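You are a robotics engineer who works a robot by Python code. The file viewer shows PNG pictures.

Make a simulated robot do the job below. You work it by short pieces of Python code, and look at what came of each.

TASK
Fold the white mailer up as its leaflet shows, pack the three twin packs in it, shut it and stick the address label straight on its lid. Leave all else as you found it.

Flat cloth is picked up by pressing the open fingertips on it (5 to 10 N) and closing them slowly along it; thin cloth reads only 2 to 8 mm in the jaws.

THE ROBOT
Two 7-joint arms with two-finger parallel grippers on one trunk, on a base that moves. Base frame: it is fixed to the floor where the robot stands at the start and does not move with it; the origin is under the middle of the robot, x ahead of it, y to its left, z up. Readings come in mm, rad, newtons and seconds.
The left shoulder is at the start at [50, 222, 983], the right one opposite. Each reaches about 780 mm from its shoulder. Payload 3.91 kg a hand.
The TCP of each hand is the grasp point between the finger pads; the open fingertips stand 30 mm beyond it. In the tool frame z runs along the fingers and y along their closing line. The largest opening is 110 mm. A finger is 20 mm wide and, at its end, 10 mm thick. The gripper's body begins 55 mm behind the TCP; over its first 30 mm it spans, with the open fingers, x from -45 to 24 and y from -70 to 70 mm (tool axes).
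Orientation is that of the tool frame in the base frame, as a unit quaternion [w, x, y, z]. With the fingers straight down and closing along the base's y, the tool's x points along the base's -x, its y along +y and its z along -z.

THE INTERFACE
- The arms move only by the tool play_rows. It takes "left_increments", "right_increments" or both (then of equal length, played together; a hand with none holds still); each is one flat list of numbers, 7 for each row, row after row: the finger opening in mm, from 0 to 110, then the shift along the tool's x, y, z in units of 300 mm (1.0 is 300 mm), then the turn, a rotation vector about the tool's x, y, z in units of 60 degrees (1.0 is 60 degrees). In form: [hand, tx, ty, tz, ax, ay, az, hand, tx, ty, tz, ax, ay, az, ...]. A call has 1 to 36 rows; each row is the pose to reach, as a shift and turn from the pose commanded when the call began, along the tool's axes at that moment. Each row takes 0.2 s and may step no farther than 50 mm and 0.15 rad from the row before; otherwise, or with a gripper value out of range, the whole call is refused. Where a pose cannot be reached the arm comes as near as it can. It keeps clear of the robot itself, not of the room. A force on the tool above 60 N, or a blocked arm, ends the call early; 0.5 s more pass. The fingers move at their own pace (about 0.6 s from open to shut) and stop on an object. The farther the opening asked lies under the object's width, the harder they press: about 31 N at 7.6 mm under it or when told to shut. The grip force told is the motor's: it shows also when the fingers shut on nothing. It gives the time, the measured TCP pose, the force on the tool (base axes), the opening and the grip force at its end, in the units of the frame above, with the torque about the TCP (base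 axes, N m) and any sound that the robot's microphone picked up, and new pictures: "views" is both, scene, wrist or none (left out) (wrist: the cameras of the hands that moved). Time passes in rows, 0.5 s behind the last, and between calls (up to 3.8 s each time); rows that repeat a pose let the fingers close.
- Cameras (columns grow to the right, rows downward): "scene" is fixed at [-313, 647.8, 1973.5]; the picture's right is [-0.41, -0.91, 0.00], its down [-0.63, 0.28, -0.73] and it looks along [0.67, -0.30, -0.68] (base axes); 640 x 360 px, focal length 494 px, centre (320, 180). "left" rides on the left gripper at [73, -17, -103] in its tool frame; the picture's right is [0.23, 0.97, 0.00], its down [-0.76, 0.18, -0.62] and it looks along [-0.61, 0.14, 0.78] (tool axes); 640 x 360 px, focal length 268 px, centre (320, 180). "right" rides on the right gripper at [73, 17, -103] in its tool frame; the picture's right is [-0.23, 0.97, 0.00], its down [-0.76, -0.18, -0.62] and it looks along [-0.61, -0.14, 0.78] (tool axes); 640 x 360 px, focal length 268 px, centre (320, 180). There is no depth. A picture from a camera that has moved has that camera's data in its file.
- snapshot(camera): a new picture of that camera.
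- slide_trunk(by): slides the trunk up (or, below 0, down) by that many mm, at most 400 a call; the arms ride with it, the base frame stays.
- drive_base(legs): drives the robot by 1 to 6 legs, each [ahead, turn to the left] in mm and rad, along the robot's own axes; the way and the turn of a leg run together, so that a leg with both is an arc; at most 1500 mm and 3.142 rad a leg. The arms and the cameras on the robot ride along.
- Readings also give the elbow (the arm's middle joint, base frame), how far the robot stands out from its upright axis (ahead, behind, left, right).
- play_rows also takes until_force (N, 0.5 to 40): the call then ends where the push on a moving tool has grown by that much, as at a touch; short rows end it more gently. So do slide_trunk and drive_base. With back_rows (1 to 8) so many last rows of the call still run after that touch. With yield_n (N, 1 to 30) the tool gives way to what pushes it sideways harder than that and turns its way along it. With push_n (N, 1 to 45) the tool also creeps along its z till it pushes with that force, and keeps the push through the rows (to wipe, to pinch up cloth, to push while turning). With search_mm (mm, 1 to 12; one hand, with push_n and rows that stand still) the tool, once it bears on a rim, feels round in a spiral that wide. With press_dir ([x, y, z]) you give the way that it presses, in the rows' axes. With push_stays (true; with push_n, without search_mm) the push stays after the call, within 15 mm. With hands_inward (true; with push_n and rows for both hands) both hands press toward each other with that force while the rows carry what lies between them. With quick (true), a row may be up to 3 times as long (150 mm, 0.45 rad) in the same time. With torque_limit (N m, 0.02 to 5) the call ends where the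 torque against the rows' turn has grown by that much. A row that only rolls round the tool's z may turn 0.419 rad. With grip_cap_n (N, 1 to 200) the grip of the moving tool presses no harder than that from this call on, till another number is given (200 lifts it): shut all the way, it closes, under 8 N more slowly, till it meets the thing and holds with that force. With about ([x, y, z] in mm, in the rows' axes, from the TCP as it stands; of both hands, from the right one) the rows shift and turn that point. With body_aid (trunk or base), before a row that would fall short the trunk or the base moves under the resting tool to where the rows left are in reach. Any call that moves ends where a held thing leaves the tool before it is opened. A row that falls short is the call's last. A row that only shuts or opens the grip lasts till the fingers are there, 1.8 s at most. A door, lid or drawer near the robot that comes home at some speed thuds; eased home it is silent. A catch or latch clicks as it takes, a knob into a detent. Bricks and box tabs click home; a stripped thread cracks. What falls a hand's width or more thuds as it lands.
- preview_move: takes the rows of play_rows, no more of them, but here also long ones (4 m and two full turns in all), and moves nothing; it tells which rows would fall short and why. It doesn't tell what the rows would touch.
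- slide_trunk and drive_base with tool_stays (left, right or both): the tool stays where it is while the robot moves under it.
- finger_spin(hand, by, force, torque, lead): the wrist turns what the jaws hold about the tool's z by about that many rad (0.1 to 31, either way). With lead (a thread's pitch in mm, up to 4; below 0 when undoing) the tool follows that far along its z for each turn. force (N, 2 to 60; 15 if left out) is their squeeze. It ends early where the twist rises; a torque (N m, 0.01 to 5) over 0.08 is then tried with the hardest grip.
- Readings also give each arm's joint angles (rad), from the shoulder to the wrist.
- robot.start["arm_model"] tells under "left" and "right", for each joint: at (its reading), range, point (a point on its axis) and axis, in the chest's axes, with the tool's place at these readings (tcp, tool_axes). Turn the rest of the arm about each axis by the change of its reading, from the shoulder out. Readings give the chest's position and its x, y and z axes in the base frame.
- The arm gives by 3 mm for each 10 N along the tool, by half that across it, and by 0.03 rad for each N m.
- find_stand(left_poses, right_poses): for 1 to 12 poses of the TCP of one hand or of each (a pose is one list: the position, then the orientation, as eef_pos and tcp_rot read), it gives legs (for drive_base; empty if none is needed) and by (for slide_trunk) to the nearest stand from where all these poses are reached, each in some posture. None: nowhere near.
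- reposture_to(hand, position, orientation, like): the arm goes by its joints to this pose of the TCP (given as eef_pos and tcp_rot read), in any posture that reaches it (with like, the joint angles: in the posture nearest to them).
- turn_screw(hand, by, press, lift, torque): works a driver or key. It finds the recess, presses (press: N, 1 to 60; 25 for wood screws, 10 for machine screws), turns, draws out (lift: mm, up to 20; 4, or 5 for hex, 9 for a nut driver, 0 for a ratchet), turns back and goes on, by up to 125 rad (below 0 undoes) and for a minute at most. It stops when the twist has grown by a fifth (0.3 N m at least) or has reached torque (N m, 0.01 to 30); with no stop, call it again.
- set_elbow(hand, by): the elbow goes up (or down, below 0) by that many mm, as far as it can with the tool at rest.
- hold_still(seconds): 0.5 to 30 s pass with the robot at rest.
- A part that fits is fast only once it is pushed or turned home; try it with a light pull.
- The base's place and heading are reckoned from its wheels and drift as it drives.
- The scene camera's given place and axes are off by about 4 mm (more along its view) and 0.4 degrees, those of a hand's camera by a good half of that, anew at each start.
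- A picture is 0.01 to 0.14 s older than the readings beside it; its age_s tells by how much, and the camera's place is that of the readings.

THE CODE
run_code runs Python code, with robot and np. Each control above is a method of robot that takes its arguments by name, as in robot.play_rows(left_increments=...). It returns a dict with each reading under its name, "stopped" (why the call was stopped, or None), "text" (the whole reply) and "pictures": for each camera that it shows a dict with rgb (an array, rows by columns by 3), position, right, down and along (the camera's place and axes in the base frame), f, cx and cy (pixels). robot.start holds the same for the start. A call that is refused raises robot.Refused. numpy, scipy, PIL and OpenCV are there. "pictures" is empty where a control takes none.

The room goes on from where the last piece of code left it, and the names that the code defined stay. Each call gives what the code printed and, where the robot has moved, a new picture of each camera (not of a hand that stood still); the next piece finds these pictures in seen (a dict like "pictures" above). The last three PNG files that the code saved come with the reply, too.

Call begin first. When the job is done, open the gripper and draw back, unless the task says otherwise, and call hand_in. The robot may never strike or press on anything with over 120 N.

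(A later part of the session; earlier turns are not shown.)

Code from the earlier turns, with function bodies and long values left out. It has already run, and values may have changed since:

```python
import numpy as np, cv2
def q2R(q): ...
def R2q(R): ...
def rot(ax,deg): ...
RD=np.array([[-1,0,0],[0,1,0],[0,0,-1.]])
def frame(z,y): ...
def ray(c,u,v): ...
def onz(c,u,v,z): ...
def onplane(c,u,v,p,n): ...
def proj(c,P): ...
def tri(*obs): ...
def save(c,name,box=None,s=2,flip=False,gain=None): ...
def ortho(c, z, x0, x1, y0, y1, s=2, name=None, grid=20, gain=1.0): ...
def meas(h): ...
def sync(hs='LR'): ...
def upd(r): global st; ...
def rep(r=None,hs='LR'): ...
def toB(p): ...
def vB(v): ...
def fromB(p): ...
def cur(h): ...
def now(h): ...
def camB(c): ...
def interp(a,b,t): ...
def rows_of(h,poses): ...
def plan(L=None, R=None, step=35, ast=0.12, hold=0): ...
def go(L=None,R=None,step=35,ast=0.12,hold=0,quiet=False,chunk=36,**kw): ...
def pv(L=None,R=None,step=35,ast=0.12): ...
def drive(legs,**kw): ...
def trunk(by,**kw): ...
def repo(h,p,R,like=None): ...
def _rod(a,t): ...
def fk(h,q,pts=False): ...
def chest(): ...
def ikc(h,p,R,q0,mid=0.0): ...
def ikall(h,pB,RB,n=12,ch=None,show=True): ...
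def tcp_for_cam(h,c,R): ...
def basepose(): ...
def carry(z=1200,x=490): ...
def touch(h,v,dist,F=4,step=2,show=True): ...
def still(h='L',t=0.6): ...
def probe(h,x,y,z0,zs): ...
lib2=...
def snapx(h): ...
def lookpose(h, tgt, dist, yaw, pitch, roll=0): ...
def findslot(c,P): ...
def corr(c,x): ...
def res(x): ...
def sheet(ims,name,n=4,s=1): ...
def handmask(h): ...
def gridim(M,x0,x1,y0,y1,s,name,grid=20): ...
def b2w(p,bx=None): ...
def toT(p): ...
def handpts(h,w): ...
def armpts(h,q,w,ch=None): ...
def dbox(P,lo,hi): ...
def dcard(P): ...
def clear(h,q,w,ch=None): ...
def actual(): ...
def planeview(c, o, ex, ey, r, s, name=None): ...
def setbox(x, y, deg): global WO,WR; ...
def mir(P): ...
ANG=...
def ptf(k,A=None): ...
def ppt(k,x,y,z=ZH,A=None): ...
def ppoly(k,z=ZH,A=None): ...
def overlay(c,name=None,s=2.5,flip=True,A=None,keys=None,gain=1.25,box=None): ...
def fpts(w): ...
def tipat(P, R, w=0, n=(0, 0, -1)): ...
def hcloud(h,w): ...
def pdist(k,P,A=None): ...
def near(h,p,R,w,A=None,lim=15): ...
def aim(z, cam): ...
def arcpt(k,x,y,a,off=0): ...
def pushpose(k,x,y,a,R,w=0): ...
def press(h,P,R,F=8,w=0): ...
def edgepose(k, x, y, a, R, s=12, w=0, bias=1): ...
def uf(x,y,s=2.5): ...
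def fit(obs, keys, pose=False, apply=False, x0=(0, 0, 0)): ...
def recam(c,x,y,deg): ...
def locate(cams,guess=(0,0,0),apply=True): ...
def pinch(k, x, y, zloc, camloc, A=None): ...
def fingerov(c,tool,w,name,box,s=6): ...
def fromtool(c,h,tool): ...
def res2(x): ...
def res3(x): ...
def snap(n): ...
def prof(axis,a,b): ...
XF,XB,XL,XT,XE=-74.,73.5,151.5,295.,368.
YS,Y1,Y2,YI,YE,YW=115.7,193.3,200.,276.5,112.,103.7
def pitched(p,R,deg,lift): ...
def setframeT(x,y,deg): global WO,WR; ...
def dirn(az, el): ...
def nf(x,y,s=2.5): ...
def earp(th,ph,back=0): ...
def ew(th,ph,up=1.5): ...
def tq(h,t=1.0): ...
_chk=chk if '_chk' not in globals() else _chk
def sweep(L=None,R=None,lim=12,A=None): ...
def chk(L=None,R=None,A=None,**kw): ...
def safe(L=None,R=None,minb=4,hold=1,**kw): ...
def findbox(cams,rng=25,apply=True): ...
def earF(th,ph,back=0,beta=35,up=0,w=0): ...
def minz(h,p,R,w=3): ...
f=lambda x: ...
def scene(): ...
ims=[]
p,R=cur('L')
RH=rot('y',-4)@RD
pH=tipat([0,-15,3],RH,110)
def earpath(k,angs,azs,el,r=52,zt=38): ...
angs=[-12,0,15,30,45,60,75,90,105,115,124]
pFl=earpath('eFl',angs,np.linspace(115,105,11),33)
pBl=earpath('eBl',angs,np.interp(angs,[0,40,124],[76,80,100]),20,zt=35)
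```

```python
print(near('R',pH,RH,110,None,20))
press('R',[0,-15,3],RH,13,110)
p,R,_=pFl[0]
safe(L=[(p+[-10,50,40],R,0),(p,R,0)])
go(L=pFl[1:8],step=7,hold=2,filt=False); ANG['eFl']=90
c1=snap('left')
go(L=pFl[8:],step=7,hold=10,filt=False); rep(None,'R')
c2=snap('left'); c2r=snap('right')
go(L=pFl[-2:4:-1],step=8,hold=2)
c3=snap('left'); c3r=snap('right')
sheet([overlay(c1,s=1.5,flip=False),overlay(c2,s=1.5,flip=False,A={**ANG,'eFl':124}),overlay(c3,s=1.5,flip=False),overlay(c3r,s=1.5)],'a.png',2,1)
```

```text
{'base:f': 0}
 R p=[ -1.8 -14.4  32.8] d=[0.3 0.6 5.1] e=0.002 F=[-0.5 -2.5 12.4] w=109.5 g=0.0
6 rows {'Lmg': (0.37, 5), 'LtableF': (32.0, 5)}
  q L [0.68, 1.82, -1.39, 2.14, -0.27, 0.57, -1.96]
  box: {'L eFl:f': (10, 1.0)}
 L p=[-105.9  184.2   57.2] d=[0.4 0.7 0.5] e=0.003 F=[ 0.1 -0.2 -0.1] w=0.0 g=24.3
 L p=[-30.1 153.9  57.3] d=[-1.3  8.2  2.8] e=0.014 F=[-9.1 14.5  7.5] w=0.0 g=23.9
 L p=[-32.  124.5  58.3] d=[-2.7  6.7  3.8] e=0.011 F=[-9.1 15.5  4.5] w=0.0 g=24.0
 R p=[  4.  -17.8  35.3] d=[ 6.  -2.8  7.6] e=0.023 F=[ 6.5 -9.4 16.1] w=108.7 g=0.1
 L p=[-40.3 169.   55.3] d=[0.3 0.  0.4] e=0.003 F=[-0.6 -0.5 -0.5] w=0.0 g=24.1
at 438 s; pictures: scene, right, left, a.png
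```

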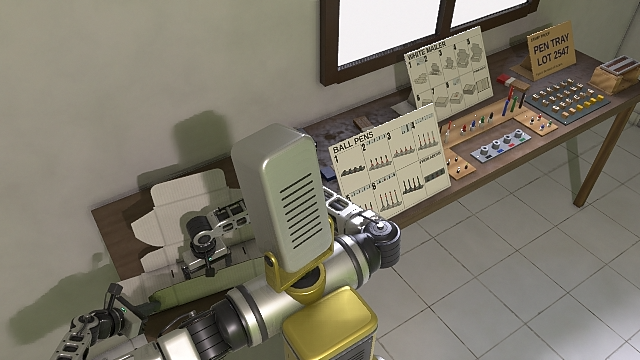

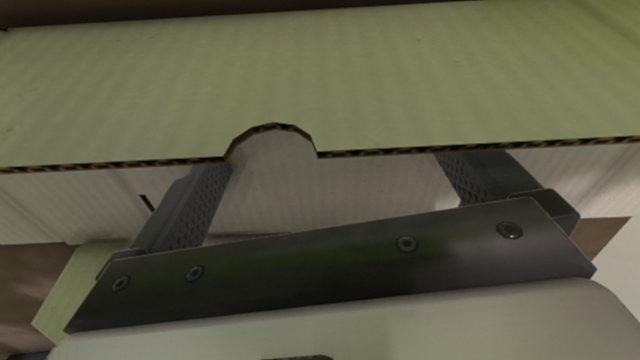

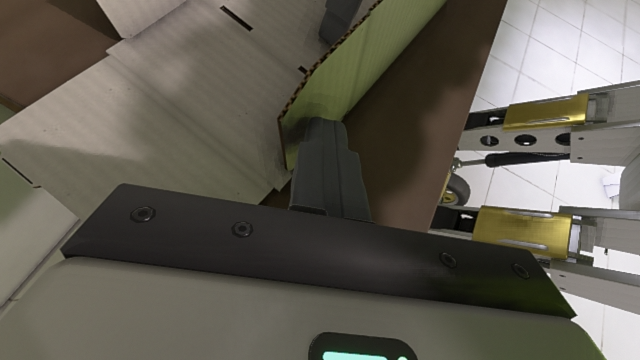

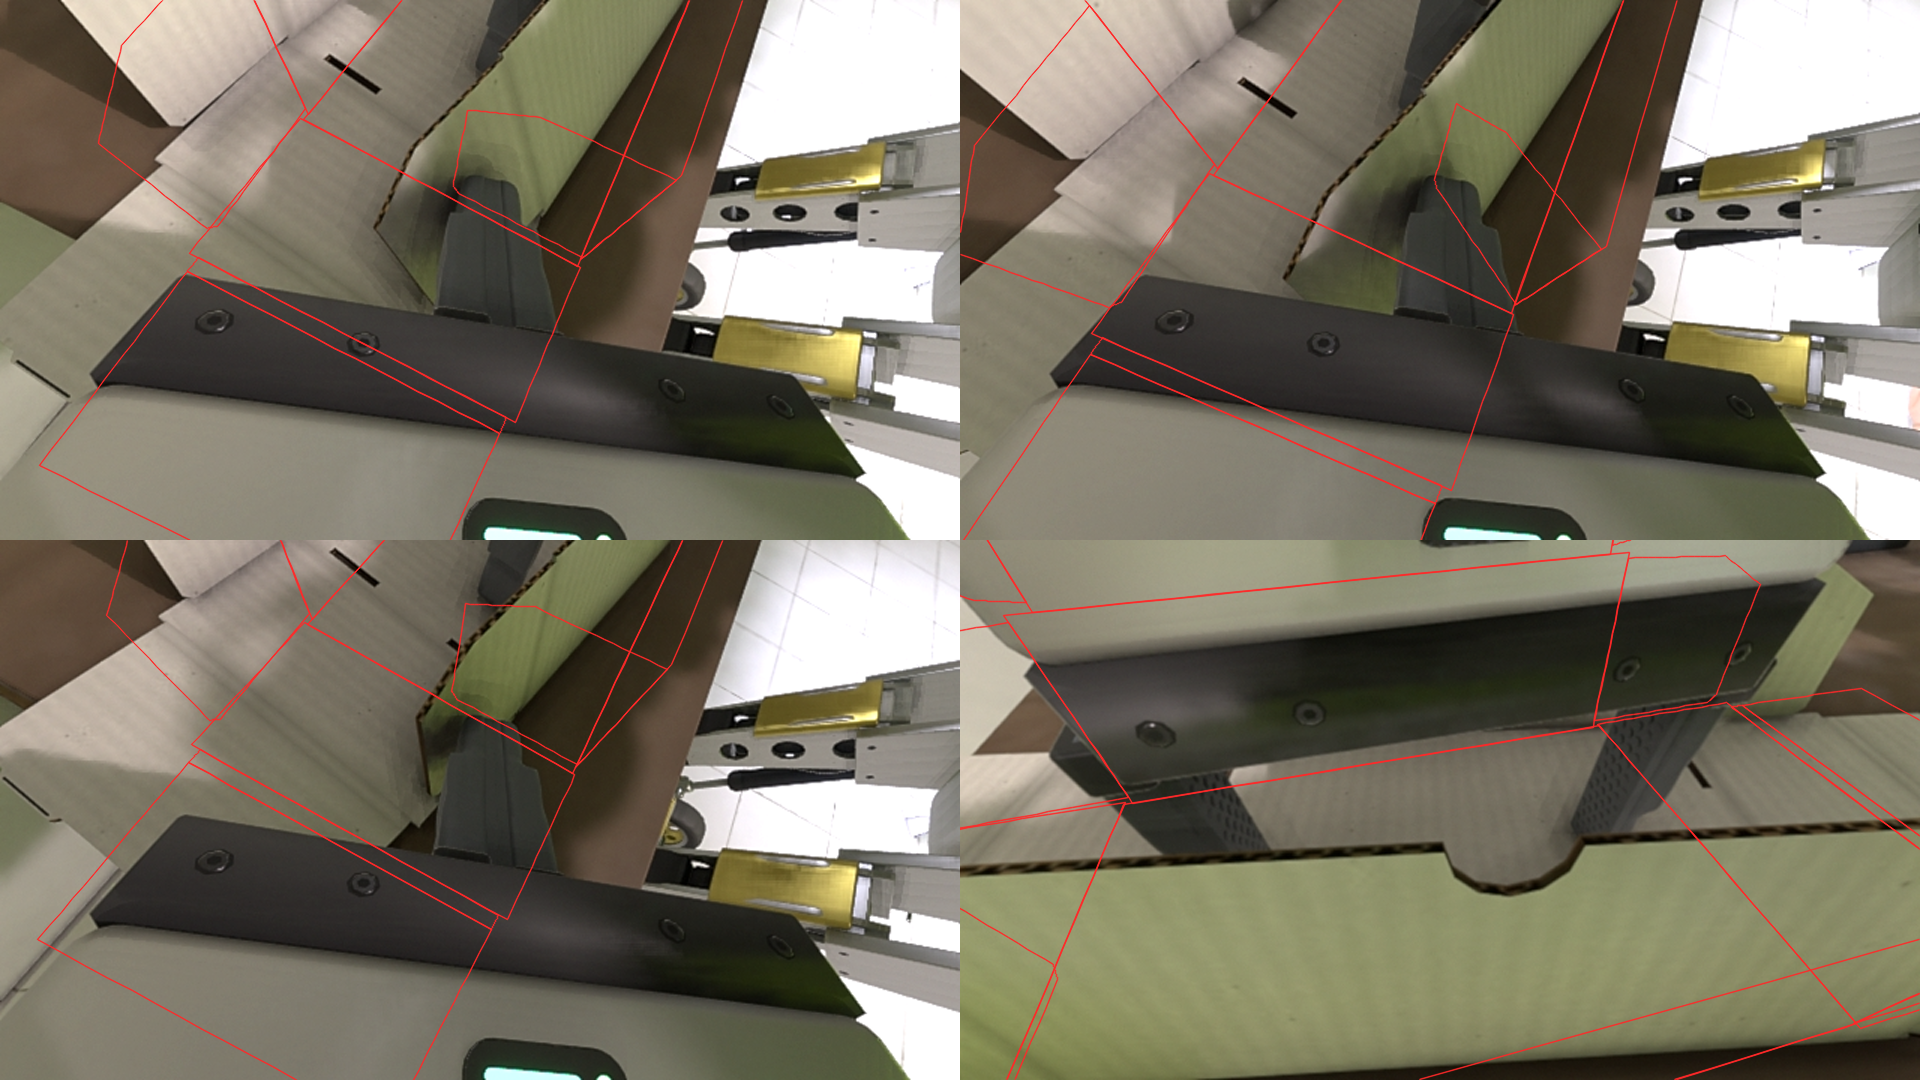

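```python
p,R=cur('L'); go(L=[(p+[-40,25,10],R,0),(p+[-40,90,120],R,110)],step=15)
p,R=cur('R'); go(R=(p+[0,0,15],R,110),step=5,quiet=True); go(R=(p+[-5,0,110],R,110),quiet=True); go(R=(p+[-50,-20,170],R,110),hold=1)
cl=snap('left'); cr=snap('right')
ortho(cl,3,-150,200,-200,320,s=2.5,name='a.png'); ortho(cr,3,-150,200,-320,200,s=2.5,name='b.png');
```

```text
L p=[-81.7 259.4 174.3] d=[-0.7  0.3 -0.4] e=0.003 F=[0.3 0.4 0.2] w=110.0 g=0.1
 R p=[-51.  -34.7 197.2] d=[ 1.1  0.3 -0.5] e=0.005 F=[-1.4 -0.7 -1.3] w=110.0 g=0.1
at 444 s; pictures: scene, right, left, a.png, b.png
```

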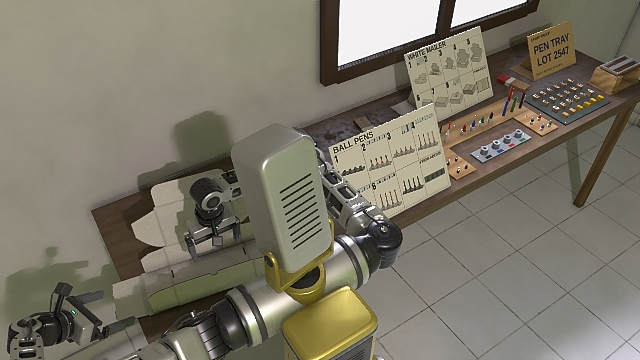

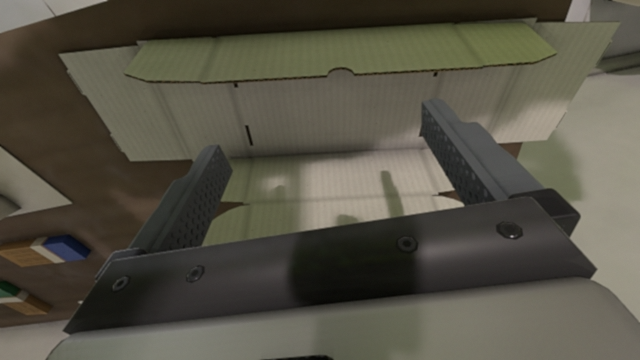

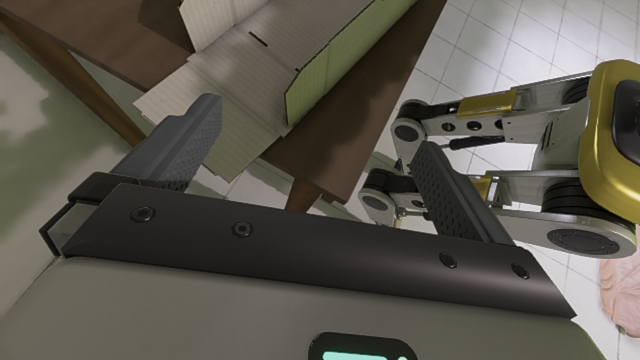

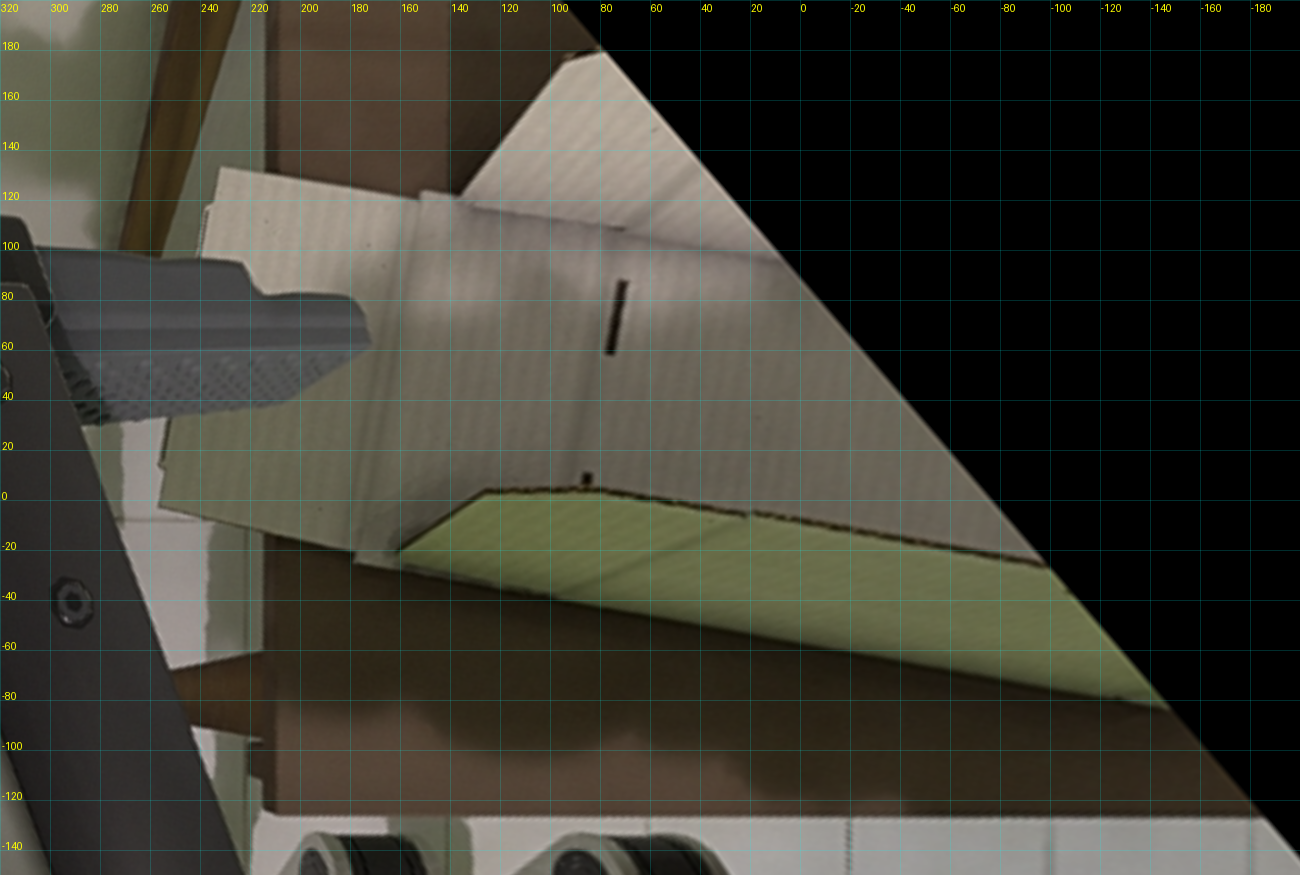

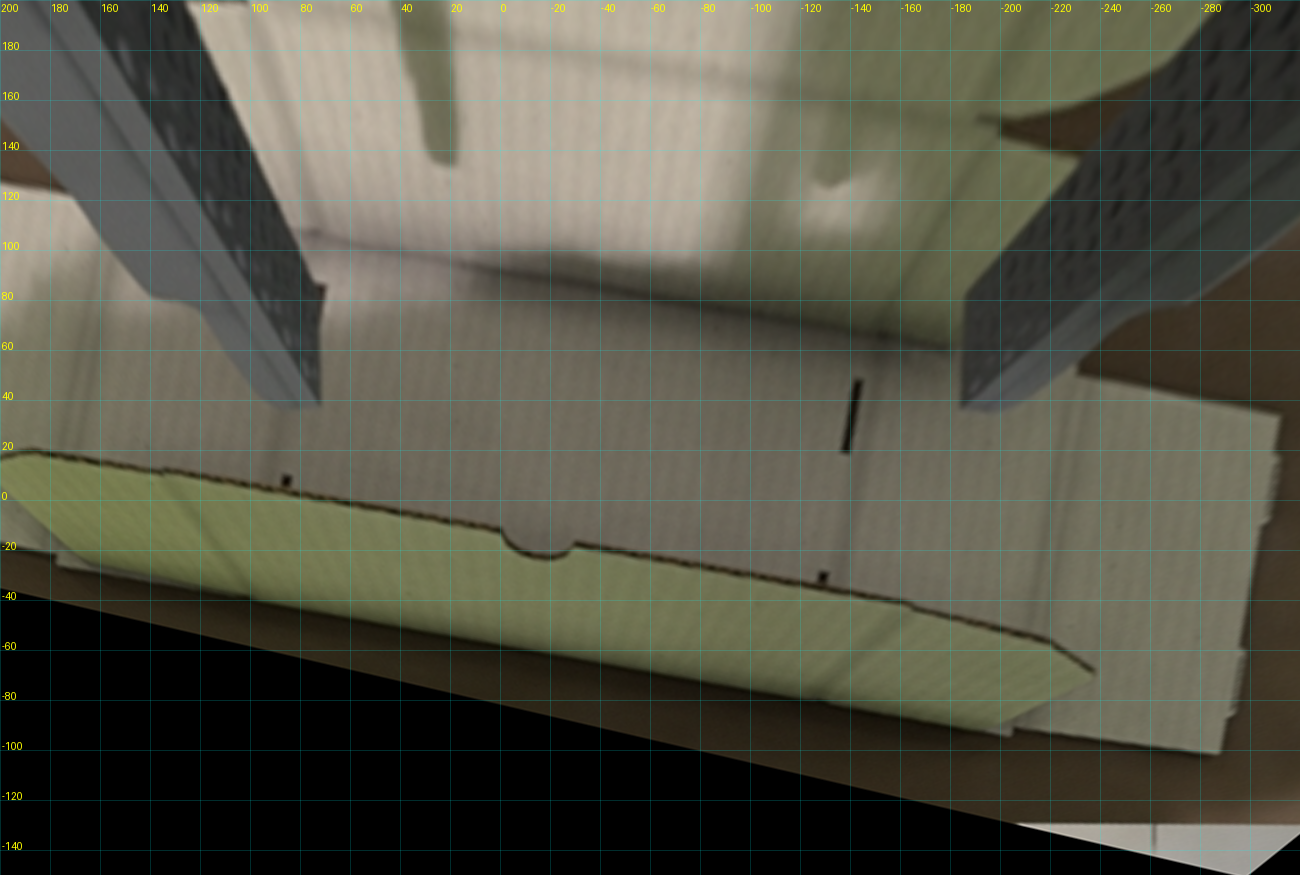

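```python
bx=locate([cl,cr],guess=(14,-26,-10.3),apply=False)
ANG['eFl']=3
ob=[(cr,'F',-152,112,1.5,proj(cr,[12,135,3])),(cr,'F',-152,-112,1.5,proj(cr,[-42,-163,3])),(cr,'eFr',-133.5,-182.3,1.5,proj(cr,[-69,-237,3])),
    (cl,'F',-152,112,1.5,proj(cl,[-5,20,3])),(cl,'eFl',-133.5,182.3,1.5,proj(cl,[3,127,3])),(cl,'eBl',133.5,182.3,1.5,proj(cl,[176,95,3])),(cr,'B',151.5,-112,1.5,proj(cr,[150,-199,3]))]
fit(ob,['F','eFl','eFr','B'],x0=bx,apply=True); setbox(*bx)
pP,RP=pinch('F',XF-62,-30,[1,0,0],[0,-1,0])
wp=[(pP-RP[:,2]*75,RP,40)]
chk(R=wp+[(pP,RP,30)]); pv(R=wp+[(pP,RP,30)]);
```

```text
box [14.28, -26.91, -9.9] n 2 res 0.1
{'F': 100.0, 'eFl': 3.2, 'eFr': -1.0, 'B': 82.0} [] res px [-1.8, -0.4, -1.4, 1.4, -1.5, 1.0, 2.0, -0.7, 0.0, -0.0, 0.5, 0.8, 0.5, 1.0]
box in table frame [-28.8  96.7   0. ] -9.65
15 rows {'Rmg': (0.29, 0), 'RtableF': (29.0, 14)}
  q R [1.53, 0.07, -1.68, 1.59, 1.7, -1.44, 0.1]
  box: {}
15 rows: every row is in reach
at 444 s; pictures: scene
```

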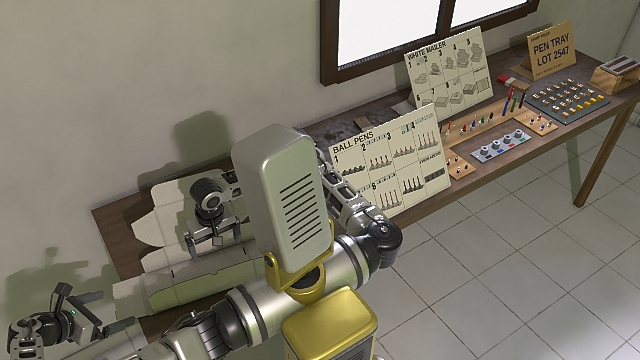

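```python
def fp(a,up=0,w=0,y=-30):
    p,R=pinch('F',XF-62,y,[1,0,0],[0,-1,0],{**ANG,'F':a}); return (p+[0,0,up],R,w)
go(R=wp); go(R=[(pP,RP,30)],step=15,hold=1); go(R=(None,None,0),hold=5)
go(R=[fp(90,1),fp(80,1)],step=5,ast=0.05,hold=2)
setframeT(-68,125,0)
_chk(R=fp(80,2)); go(R=fp(80,2),step=6,ast=0.03,hold=2)
go(R=[fp(84,1)],step=5,ast=0.05,hold=1); go(R=(None,None,30),hold=3)
ANG.update(F=86,eFl=3,eFr=0)
p,R,_=fp(84,1); go(R=(p-R[:,2]*75,R,40),step=20,quiet=True)
safe(R=[([-60,-40,200],rot('y',-4)@RD,110)],L=[([-40,260,175],aim(dirn(100,35),[0,0,1]),110)])
findbox([snap('left'),snap('right')],rng=8)
overlay(snap('left'),'a.png',s=2.5,flip=False); overlay(snap('right'),'b.png',s=2.5);
```

```text
R p=[-50.2 -30.2 135.5] d=[-0.1 -0.1 -0.6] e=0.003 F=[1.1 0.2 0.1] w=39.9 g=0.0
 R p=[-63.8 -30.8  62.4] d=[-0.4 -0.6 -0.1] e=0.002 F=[ 0.1  0.7 -0.3] w=30.1 g=0.1
 R p=[-63.8 -30.9  62.4] d=[-0.3 -0.5 -0.1] e=0.003 F=[ 1.  -0.2  0.3] w=2.9 g=18.0
 R p=[-84.8 -28.2  63.8] d=[-0.   1.3  0.2] e=0.005 F=[-0.1  0.3 -0.3] w=2.9 g=18.4
2 rows {'Rmg': (0.36, 1), 'RtableF': (33.0, 0)}
  q R [1.47, -0.04, -1.65, 1.89, 1.29, -1.59, 0.37]
 R p=[-85.3 -30.7  64.8] d=[-0.4 -0.5  0.2] e=0.006 F=[-0.2  0.1 -1.6] w=2.9 g=18.4
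 R p=[-80.7 -29.2  63.6] d=[-0.2  0.6 -0.4] e=0.004 F=[-0.   1.   0.4] w=2.9 g=17.8
 R p=[-80.7 -29.1  63.5] d=[-0.1  0.5 -0.3] e=0.001 F=[-0.3  0.1  0. ] w=29.6 g=0.2
14 rows {'Lmg': (0.61, 0), 'Rmg': (0.31, 0)}
  q L [0.68, 1.79, -0.89, 1.77, -0.45, 1.28, -1.65]
  q R [1.93, 0.03, -1.59, 1.77, 1.85, -1.51, 1.73]
  box: {}
 L p=[-40.5 260.  174.8] d=[-0.4 -0.  -0.1] e=0.002 F=[-0.8 -0.7  0.5] w=110.0 g=0.1
 R p=[-59.6 -41.1 200.3] d=[ 0.3 -0.8  0.2] e=0.003 F=[-0.2  0.5 -0.1] w=109.7 g=0.1
box [-0.8, -0.01, -0.22] n 4 res 0.8
box [-0.79, -0.01, -0.21] n 4 res 0.8
box in table frame [-68.8 125.    0. ] -0.21
at 462 s; pictures: scene, right, left, a.png, b.png
```

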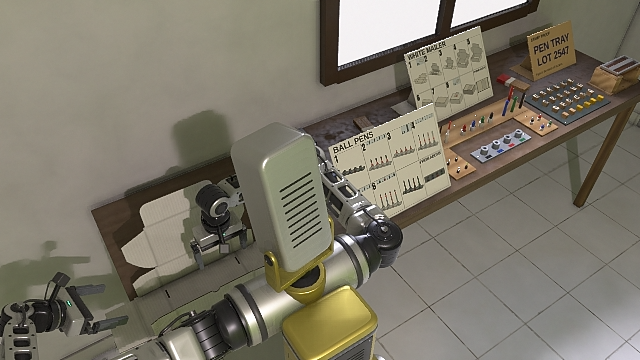

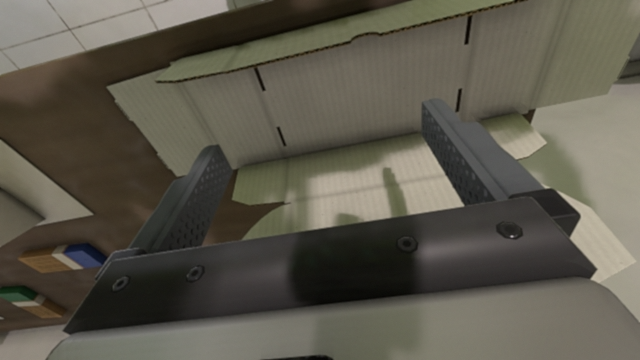

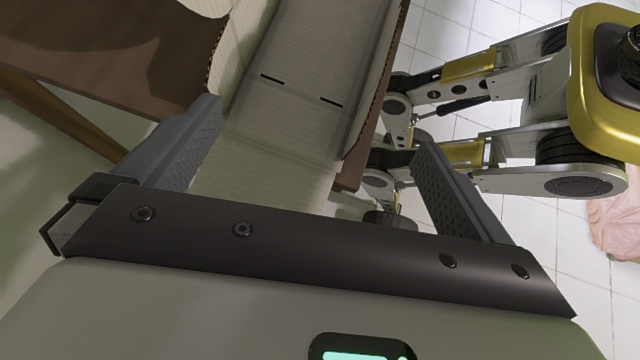

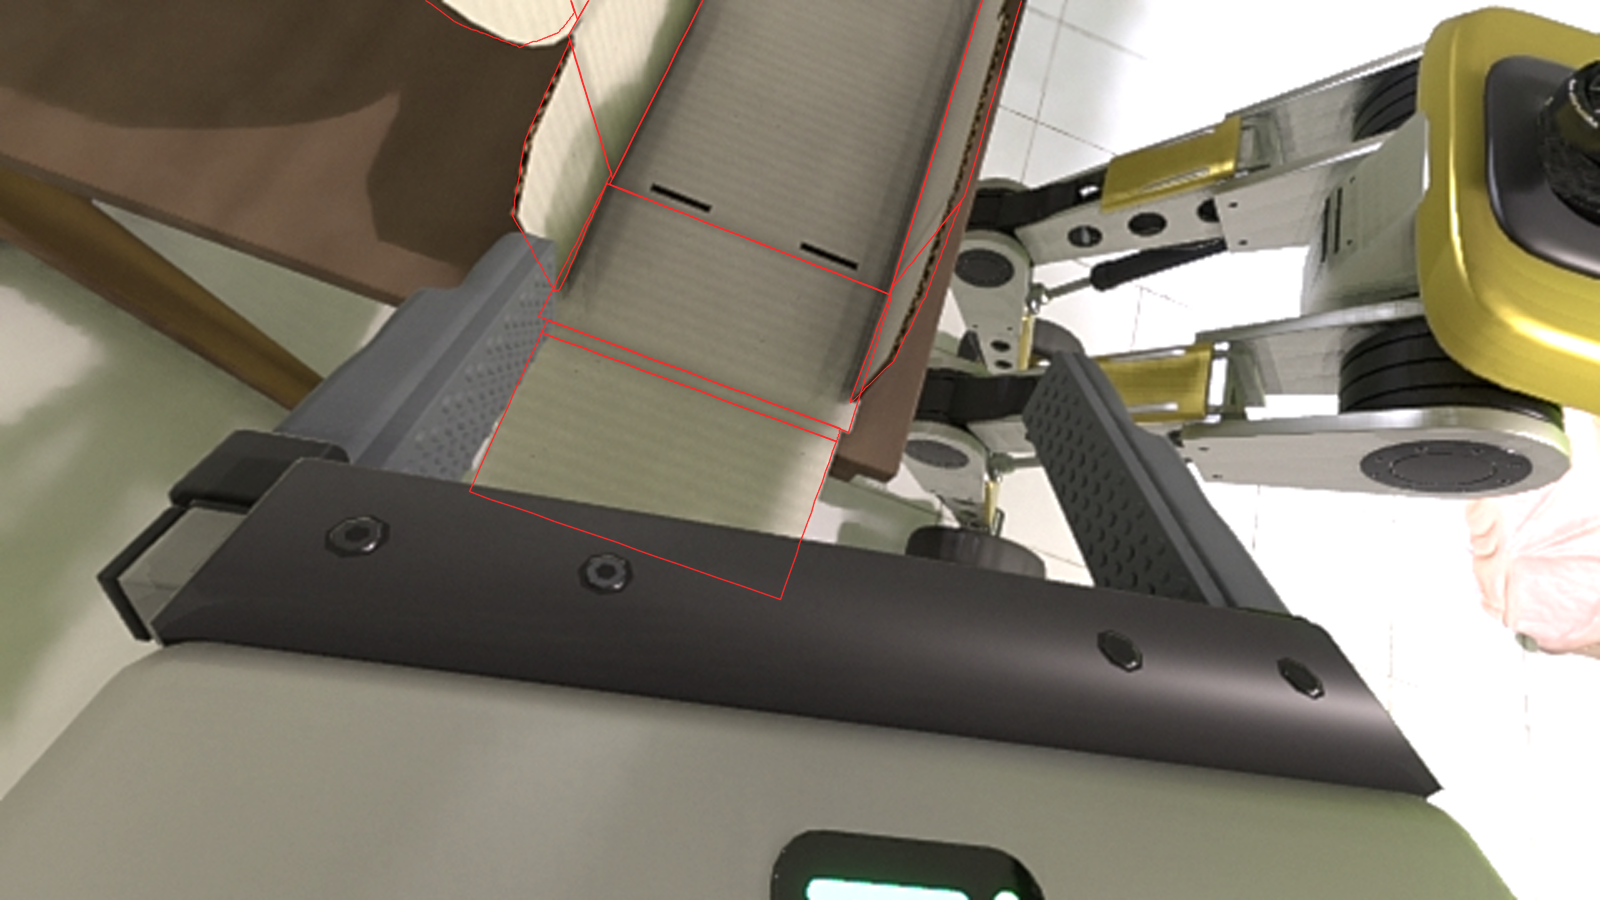

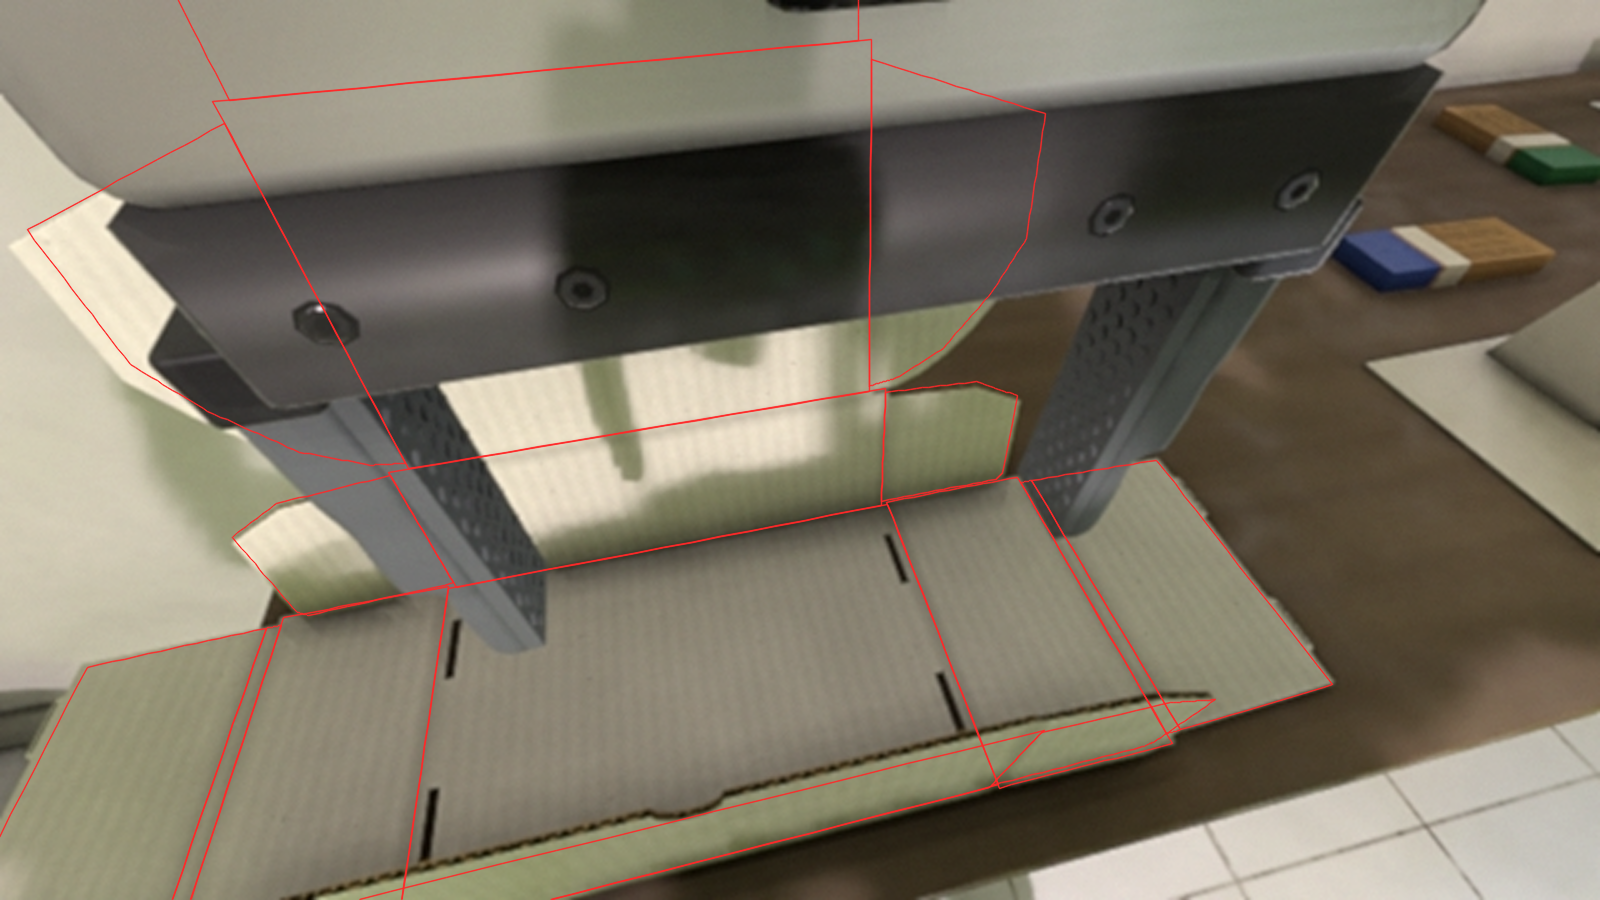

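```python
ANG.update(F=90,lid=0)
def earpath(k,angs,azs,el,r=54,zc=3):
    s=1 if k[2]=='l' else -1; sx=-1 if k[1]=='F' else 1; out=[]
    for a,az in zip(angs,azs):
        R=aim(dirn(az*s,el),[0,0,1]); p=pushpose(k,sx*(74+12),s*(YE+r),a,R)
        p[2]=tipat([0,0,3+zc],R)[2]; out.append((p,R,0))
    return out
angs=[-14,0,15,30,45,60,75,90,105,115,124]
pFl=earpath('eFl',angs,np.linspace(120,100,11),52)
for a,w in zip(angs,pFl): print(a,w[0],near('L',*w,{**ANG,'eFl':max(a,3)},8),minz('L',*w))
RH=rot('y',-4)@RD; pH=tipat([0,-35,3],RH,110)
safe(R=[(pH+[-5,0,110],RH,110),(pH+[0,0,30],RH,110)]); press('R',[0,-35,3],RH,12,110)
_chk(L=pFl)
p,R,_=pFl[0]
safe(L=[(p+[-10,50,70],R,0),(p+[-5,0,20],R,0),(p,R,0)])
r=go(L=pFl[1:5],step=5,until_force=5,filt=False); tq('L',0.6)
overlay(snap('left'),'a.png',s=2,flip=False,A={**ANG,'eFl':45});
```

```text
-14 [-109.2  177.2   35.8] {} 6.0
0 [-96.7 182.3  35.8] {'eFl:f': 3, 'Sl:f': 7} 6.0
15 [-81.9 184.4  35.8] {'eFl:f': 0, 'Sl:f': 3} 6.0
30 [-66.4 182.5  35.8] {'eFl:f': 0, 'Sl:f': 3} 6.0
45 [-51.7 176.3  35.8] {'eFl:f': 0, 'Sl:f': 3} 6.0
60 [-39.1 165.9  35.8] {'eFl:f': 0, 'Sl:f': 3} 6.0
75 [-30.1 153.1  35.8] {'eFl:f': 0, 'Sl:f': 3} 6.0
90 [-25.1 141.6  35.8] {'eFl:f': 0, 'Sl:f': 3} 6.0
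105 [-22.9 128.7  35.8] {'base:f': 3, 'eFl:f': 0, 'Sl:f': 3} 6.0
115 [-23.1 119.8  35.8] {'base:f': 3, 'eFl:f': 0, 'Sl:f': 5} 6.0
124 [-24.5 111.7  35.8] {'base:f': 3, 'eFl:f': 0} 6.0
6 rows {'Rmg': (0.31, 0), 'RtableF': (33.0, 5)}
  q R [1.54, 0.01, -1.69, 1.61, 1.46, -1.46, 1.61]
  box: {}
 R p=[ -3.2 -35.3  65. ] d=[-0.8 -0.2  1. ] e=0.004 F=[-0.1 -0.4  0.4] w=109.7 g=0.0
 R p=[ -1.9 -34.2  33. ] d=[0.2 0.8 4.8] e=0.007 F=[-1.  -3.4 13. ] w=109.7 g=0.0
16 rows {'Lmg': (0.16, 5), 'LtableF': (6.0, 5), 'Ltable': (51.0, 12), 'LR': (52.0, 15)}
  q L [0.4, 1.31, -0.7, 2.09, -1.41, 0.99, -0.91]
8 rows {'Lmg': (0.12, 6), 'LtableF': (6.0, 7)}
  q L [0.17, 1.94, -0.96, 2.35, -0.89, 0.26, -1.25]
  box: {}
 L p=[-109.4  176.5   36.6] d=[-0.2 -0.5  0.6] e=0.001 F=[-0.1 -0.5 -0.1] w=0.0 g=21.2
STOP stopped in row 12 (left hand): the force on the tool changed by as much as was asked; the commanded pose now l
 L p=[-65.8 182.1  35.9] d=[0. 0. 0.] e=0.000 F=[-0.4  0.7  0.1] w=0.0 g=20.9
t 471.9 F [-0.5 -0.   0.4] T [-0.014, -0.028, 0.0]
at 472 s; pictures: scene, right, left, a.png
```

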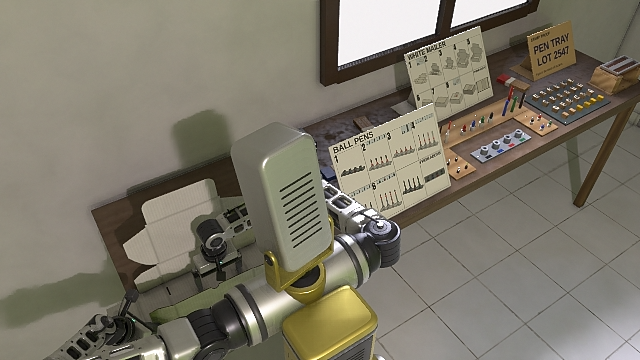

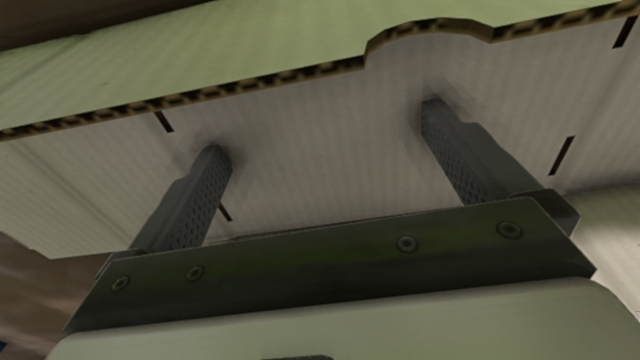

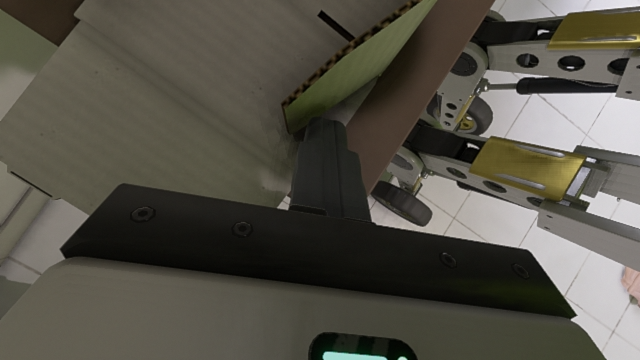

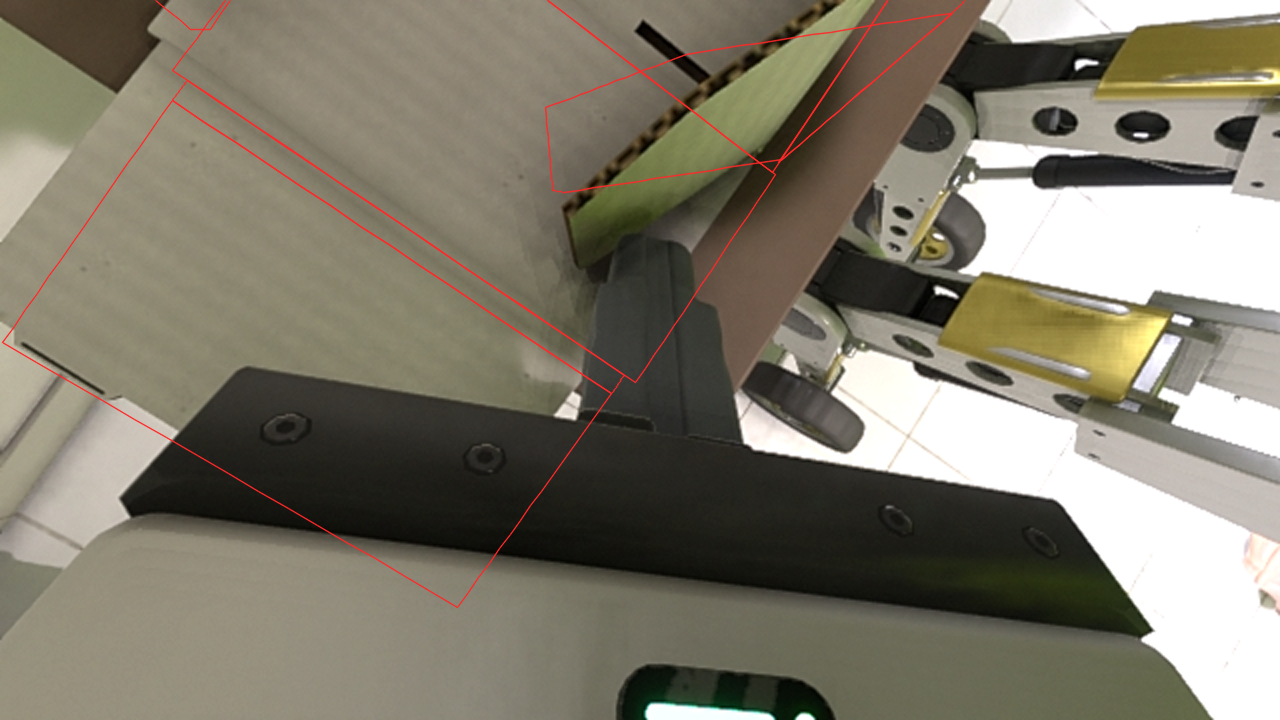

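```python
cl=snap('left'); cr=snap('right')
ob=[(cr,'base',24,109,3,(571,138)),(cr,'base',54,109,3,(552,174)),(cr,'base',-24,109,3,(617,47)),(cr,'base',-24,-109,3,(170,131)),(cr,'base',54,-109,3,(229,220)),
    (cl,'Sl',75.2,193.3,3,(74,15)),(cl,'base',-24,109,3,(320,13)),
    (cr,'F',-152,-11,1.5,(366,58)),(cr,'F',-152,11,1.5,(492,34)),(cl,'eFl',-133.5,182.3,1.5,(283,105)),(cl,'eFl',-81,182.3,1.5,(289,133))]
fit(ob,['F','eFl'],pose=True)
save(cl,'a.png',box=(240,0,440,180),s=6,gain=1.6)
```

```text
{'F': 94.3, 'eFl': 19.6} [4.18, -3.72, -1.51] res px [0.8, -1.6, -0.6, 1.5, 1.6, -0.4, -1.5, 1.0, -0.0, 1.6, 0.6, -1.2, -0.2, 0.4, -3.9, 1.9, 1.9, -1.2, -2.3, 2.1, -1.8, 0.6]
at 472 s; pictures: a.png
```

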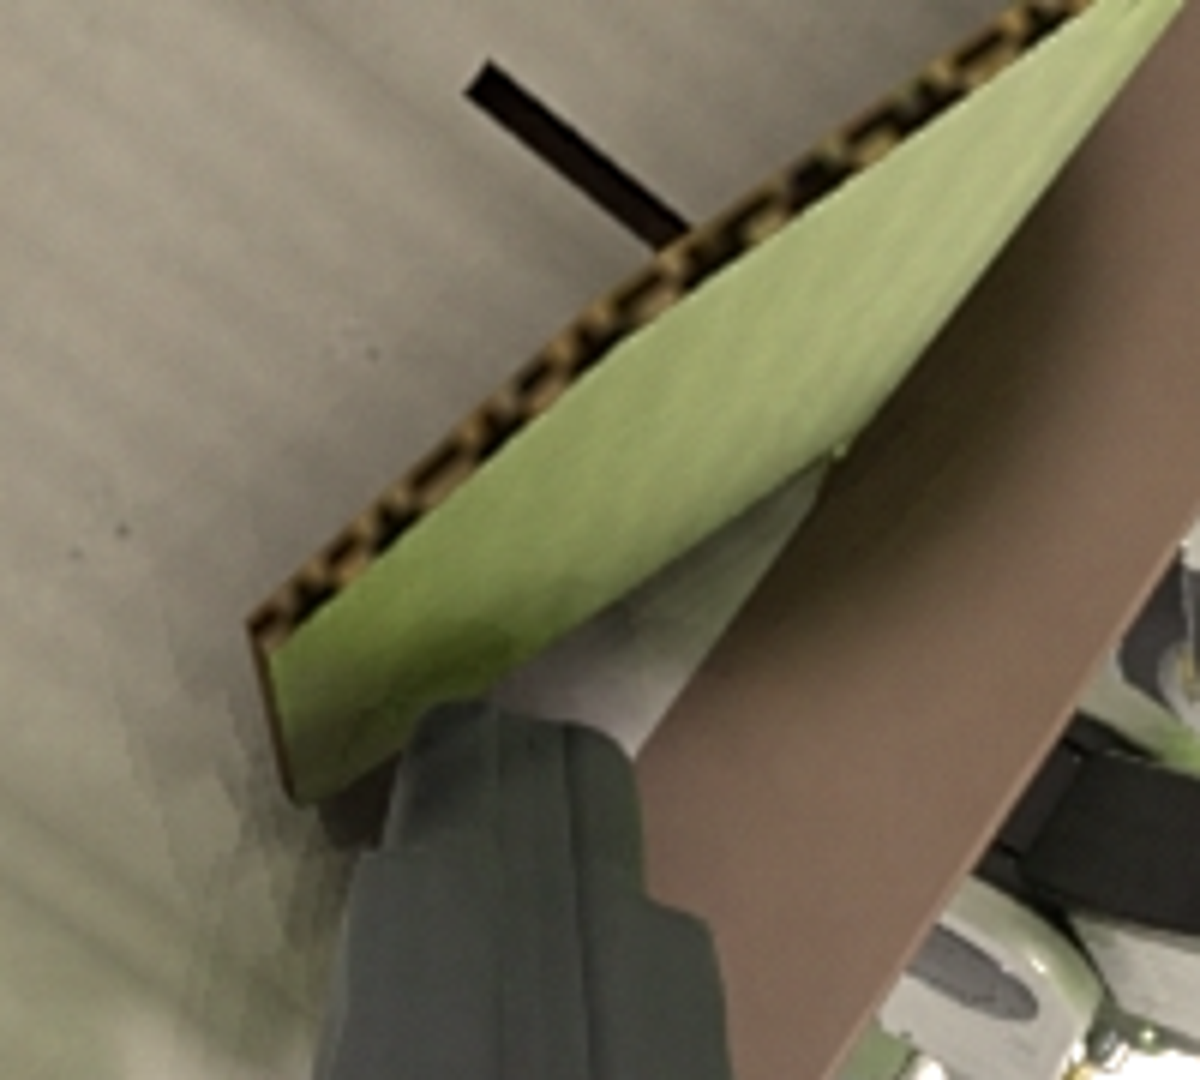

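```python
setbox(4.2,-3.7,-1.5); ANG.update(F=94,eFl=15)
p,R=cur('L'); go(L=[(p+[-30,15,5],R,0),(p+[-35,70,70],R,0)],step=12)
p,R=cur('R'); go(R=(p+[0,0,15],R,110),step=5,quiet=True); go(R=(p+[-5,0,115],R,110),quiet=True)
safe(R=[([-50,-20,190],R,110)]); findbox([snap('right'),snap('left')],rng=8)
pP,RP,_=fp(93,y=50)
safe(R=[(pP-RP[:,2]*70,RP,40)])
overlay(snap('right'),'a.png',s=2);
```

```text
box in table frame [-64.6 121.3   0. ] -1.71
 L p=[-109.8  254.4  105.8] d=[ 0.1  0.3 -0.1] e=0.000 F=[0.8 0.4 0.9] w=0.0 g=20.9
2 rows {'Rmg': (0.32, 1)}
  q R [1.7, -0.03, -1.45, 1.69, 1.65, -1.69, 1.73]
  box: {}
 R p=[-48.3 -21.2 197.1] d=[ 1.7 -1.2  7.1] e=0.006 F=[0.2 0.1 0.3] w=109.7 g=0.0
no slots
13 rows {'Rmg': (0.14, 12)}
  q R [1.67, -0.26, -1.6, 1.4, 1.72, -1.53, 0.12]
  box: {}
 R p=[-66.9  49.3 137.6] d=[ 0.1 -0.5  3. ] e=0.007 F=[-0.  -0.2 -0.9] w=39.7 g=0.1
at 481 s; pictures: scene, right, left, a.png
```

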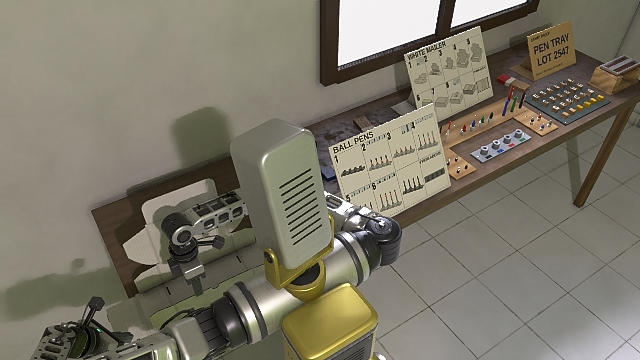

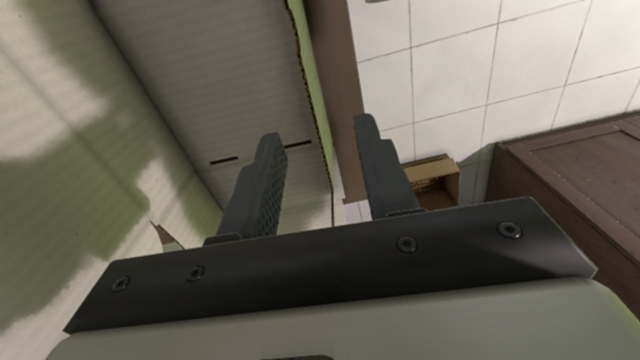

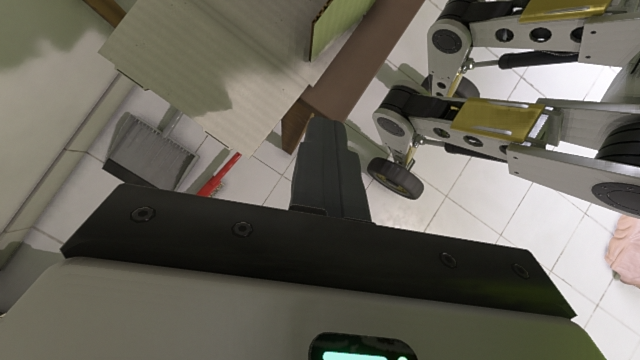

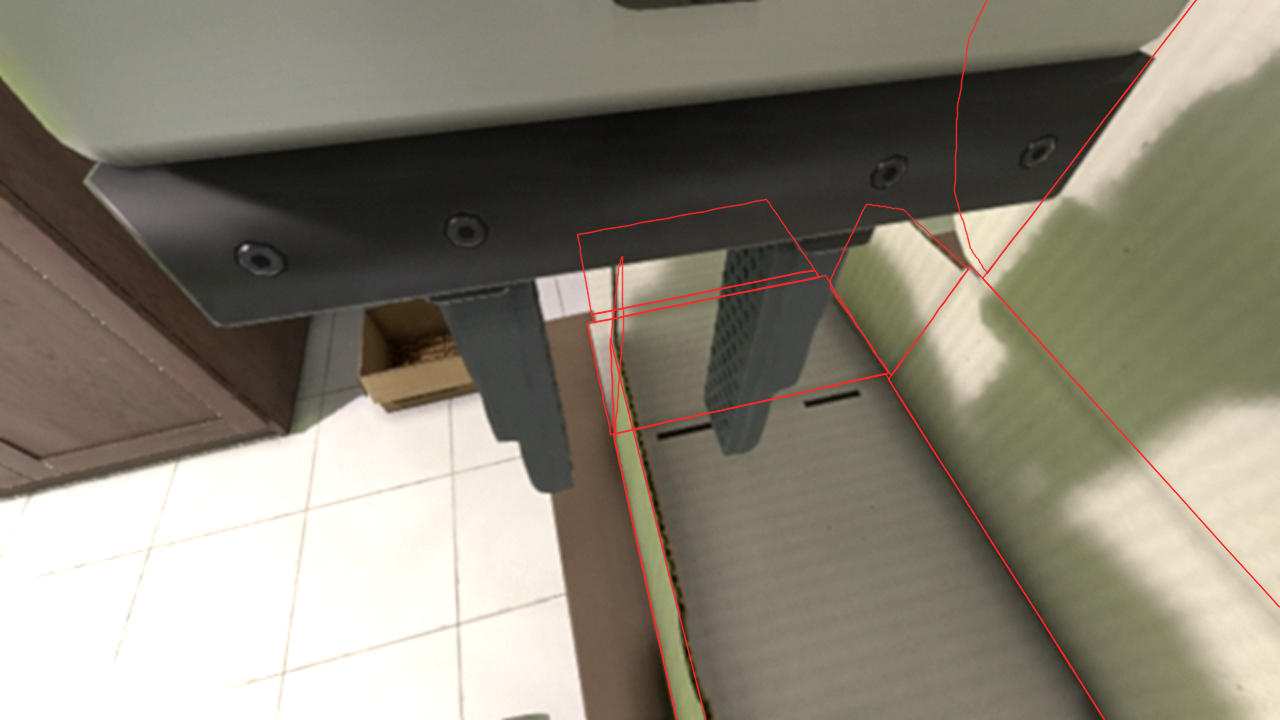

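```python
lib2=lib2.replace("        if bad or 'push_n' in kw or 'yield_n' in kw: sync(''.join(out))","        if r.get('stopped'): sync()\n        elif bad or 'push_n' in kw or 'yield_n' in kw: sync(''.join(out))")
open('lib2.py','w').write(lib2); exec(lib2)
sync('R')
go(R=[(pP,RP,30)],step=15,hold=1); go(R=(None,None,0),hold=5,grip_cap_n=200)
go(R=[fp(85,0,y=50)],step=4,ast=0.04,hold=2)
go(R=[fp(85,-1.5,y=50)],hold=2,filt=False); ANG['F']=85
def earpath2(k,angs,azs,el,r=54,zt=28):
    s=1 if k[2]=='l' else -1; sx=-1 if k[1]=='F' else 1; out=[]
    for a,az in zip(angs,azs):
        R=aim(dirn(az*s,el),[0,0,1]); out.append((pushpose(k,sx*(74+zt),s*(YE+r),a,R),R,0))
    return out
angs=[-10,0,15,30,45,60,75,90,105,115,126]
pFl=earpath2('eFl',angs,np.linspace(115,100,11),25)
_chk(L=pFl)
p,R,_=pFl[0]
safe(L=[(p+[-10,50,40],R,0),(p,R,0)])
r=go(L=pFl[1:5],step=5,until_force=5,filt=False); tq('L',0.6); rep(None,'R')
overlay(snap('left'),'a.png',s=2,flip=False,A={**ANG,'eFl':45});
```

```text
R p=[-67.3  51.   63.9] d=[2.4 0.7 0.3] e=0.005 F=[ 1.2 -0.   0.3] w=29.3 g=0.1
 R p=[-67.4  51.1  63.8] d=[1.6 0.6 0.2] e=0.003 F=[0.3 0.9 0.1] w=2.5 g=30.9
 R p=[-79.   49.2  62.5] d=[ 0.3 -0.5 -0.5] e=0.006 F=[-0.6 -0.3  0.5] w=2.5 g=31.1
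 R p=[-79.2  49.4  62.4] d=[ 0.2 -0.6  0.6] e=0.005 F=[-0.2 -0.4  2.2] w=2.5 g=31.0
14 rows {'Lmg': (0.38, 0), 'LtableF': (18.0, 3), 'Ltable': (29.0, 13), 'LR': (41.0, 13)}
  q L [0.79, 1.41, -1.34, 1.89, -0.47, 0.79, -1.82]
6 rows {'Lmg': (0.41, 0), 'LtableF': (18.0, 5), 'Ltable': (59.0, 5)}
  q L [0.74, 1.76, -1.6, 2.03, -0.01, 0.71, -2.34]
  box: {}
 L p=[-110.4  187.6   41.1] d=[-0.3  0.   0.7] e=0.003 F=[-0.6  0.4 -1.3] w=0.0 g=21.7
 L p=[-54.4 183.3  44.6] d=[ 0.   0.2 -0.2] e=0.003 F=[-1.8 -0.4  0. ] w=0.0 g=22.0
t 491.8 F [-0.3  0.3 -0.6] T [0.021, 0.007, -0.01]
 R p=[-79.   49.4  62.4] d=[ 0.4 -0.6  0.6] e=0.004 F=[-0.1  0.4  2.8] w=2.5 g=30.8
at 492 s; pictures: scene, right, left, a.png
```

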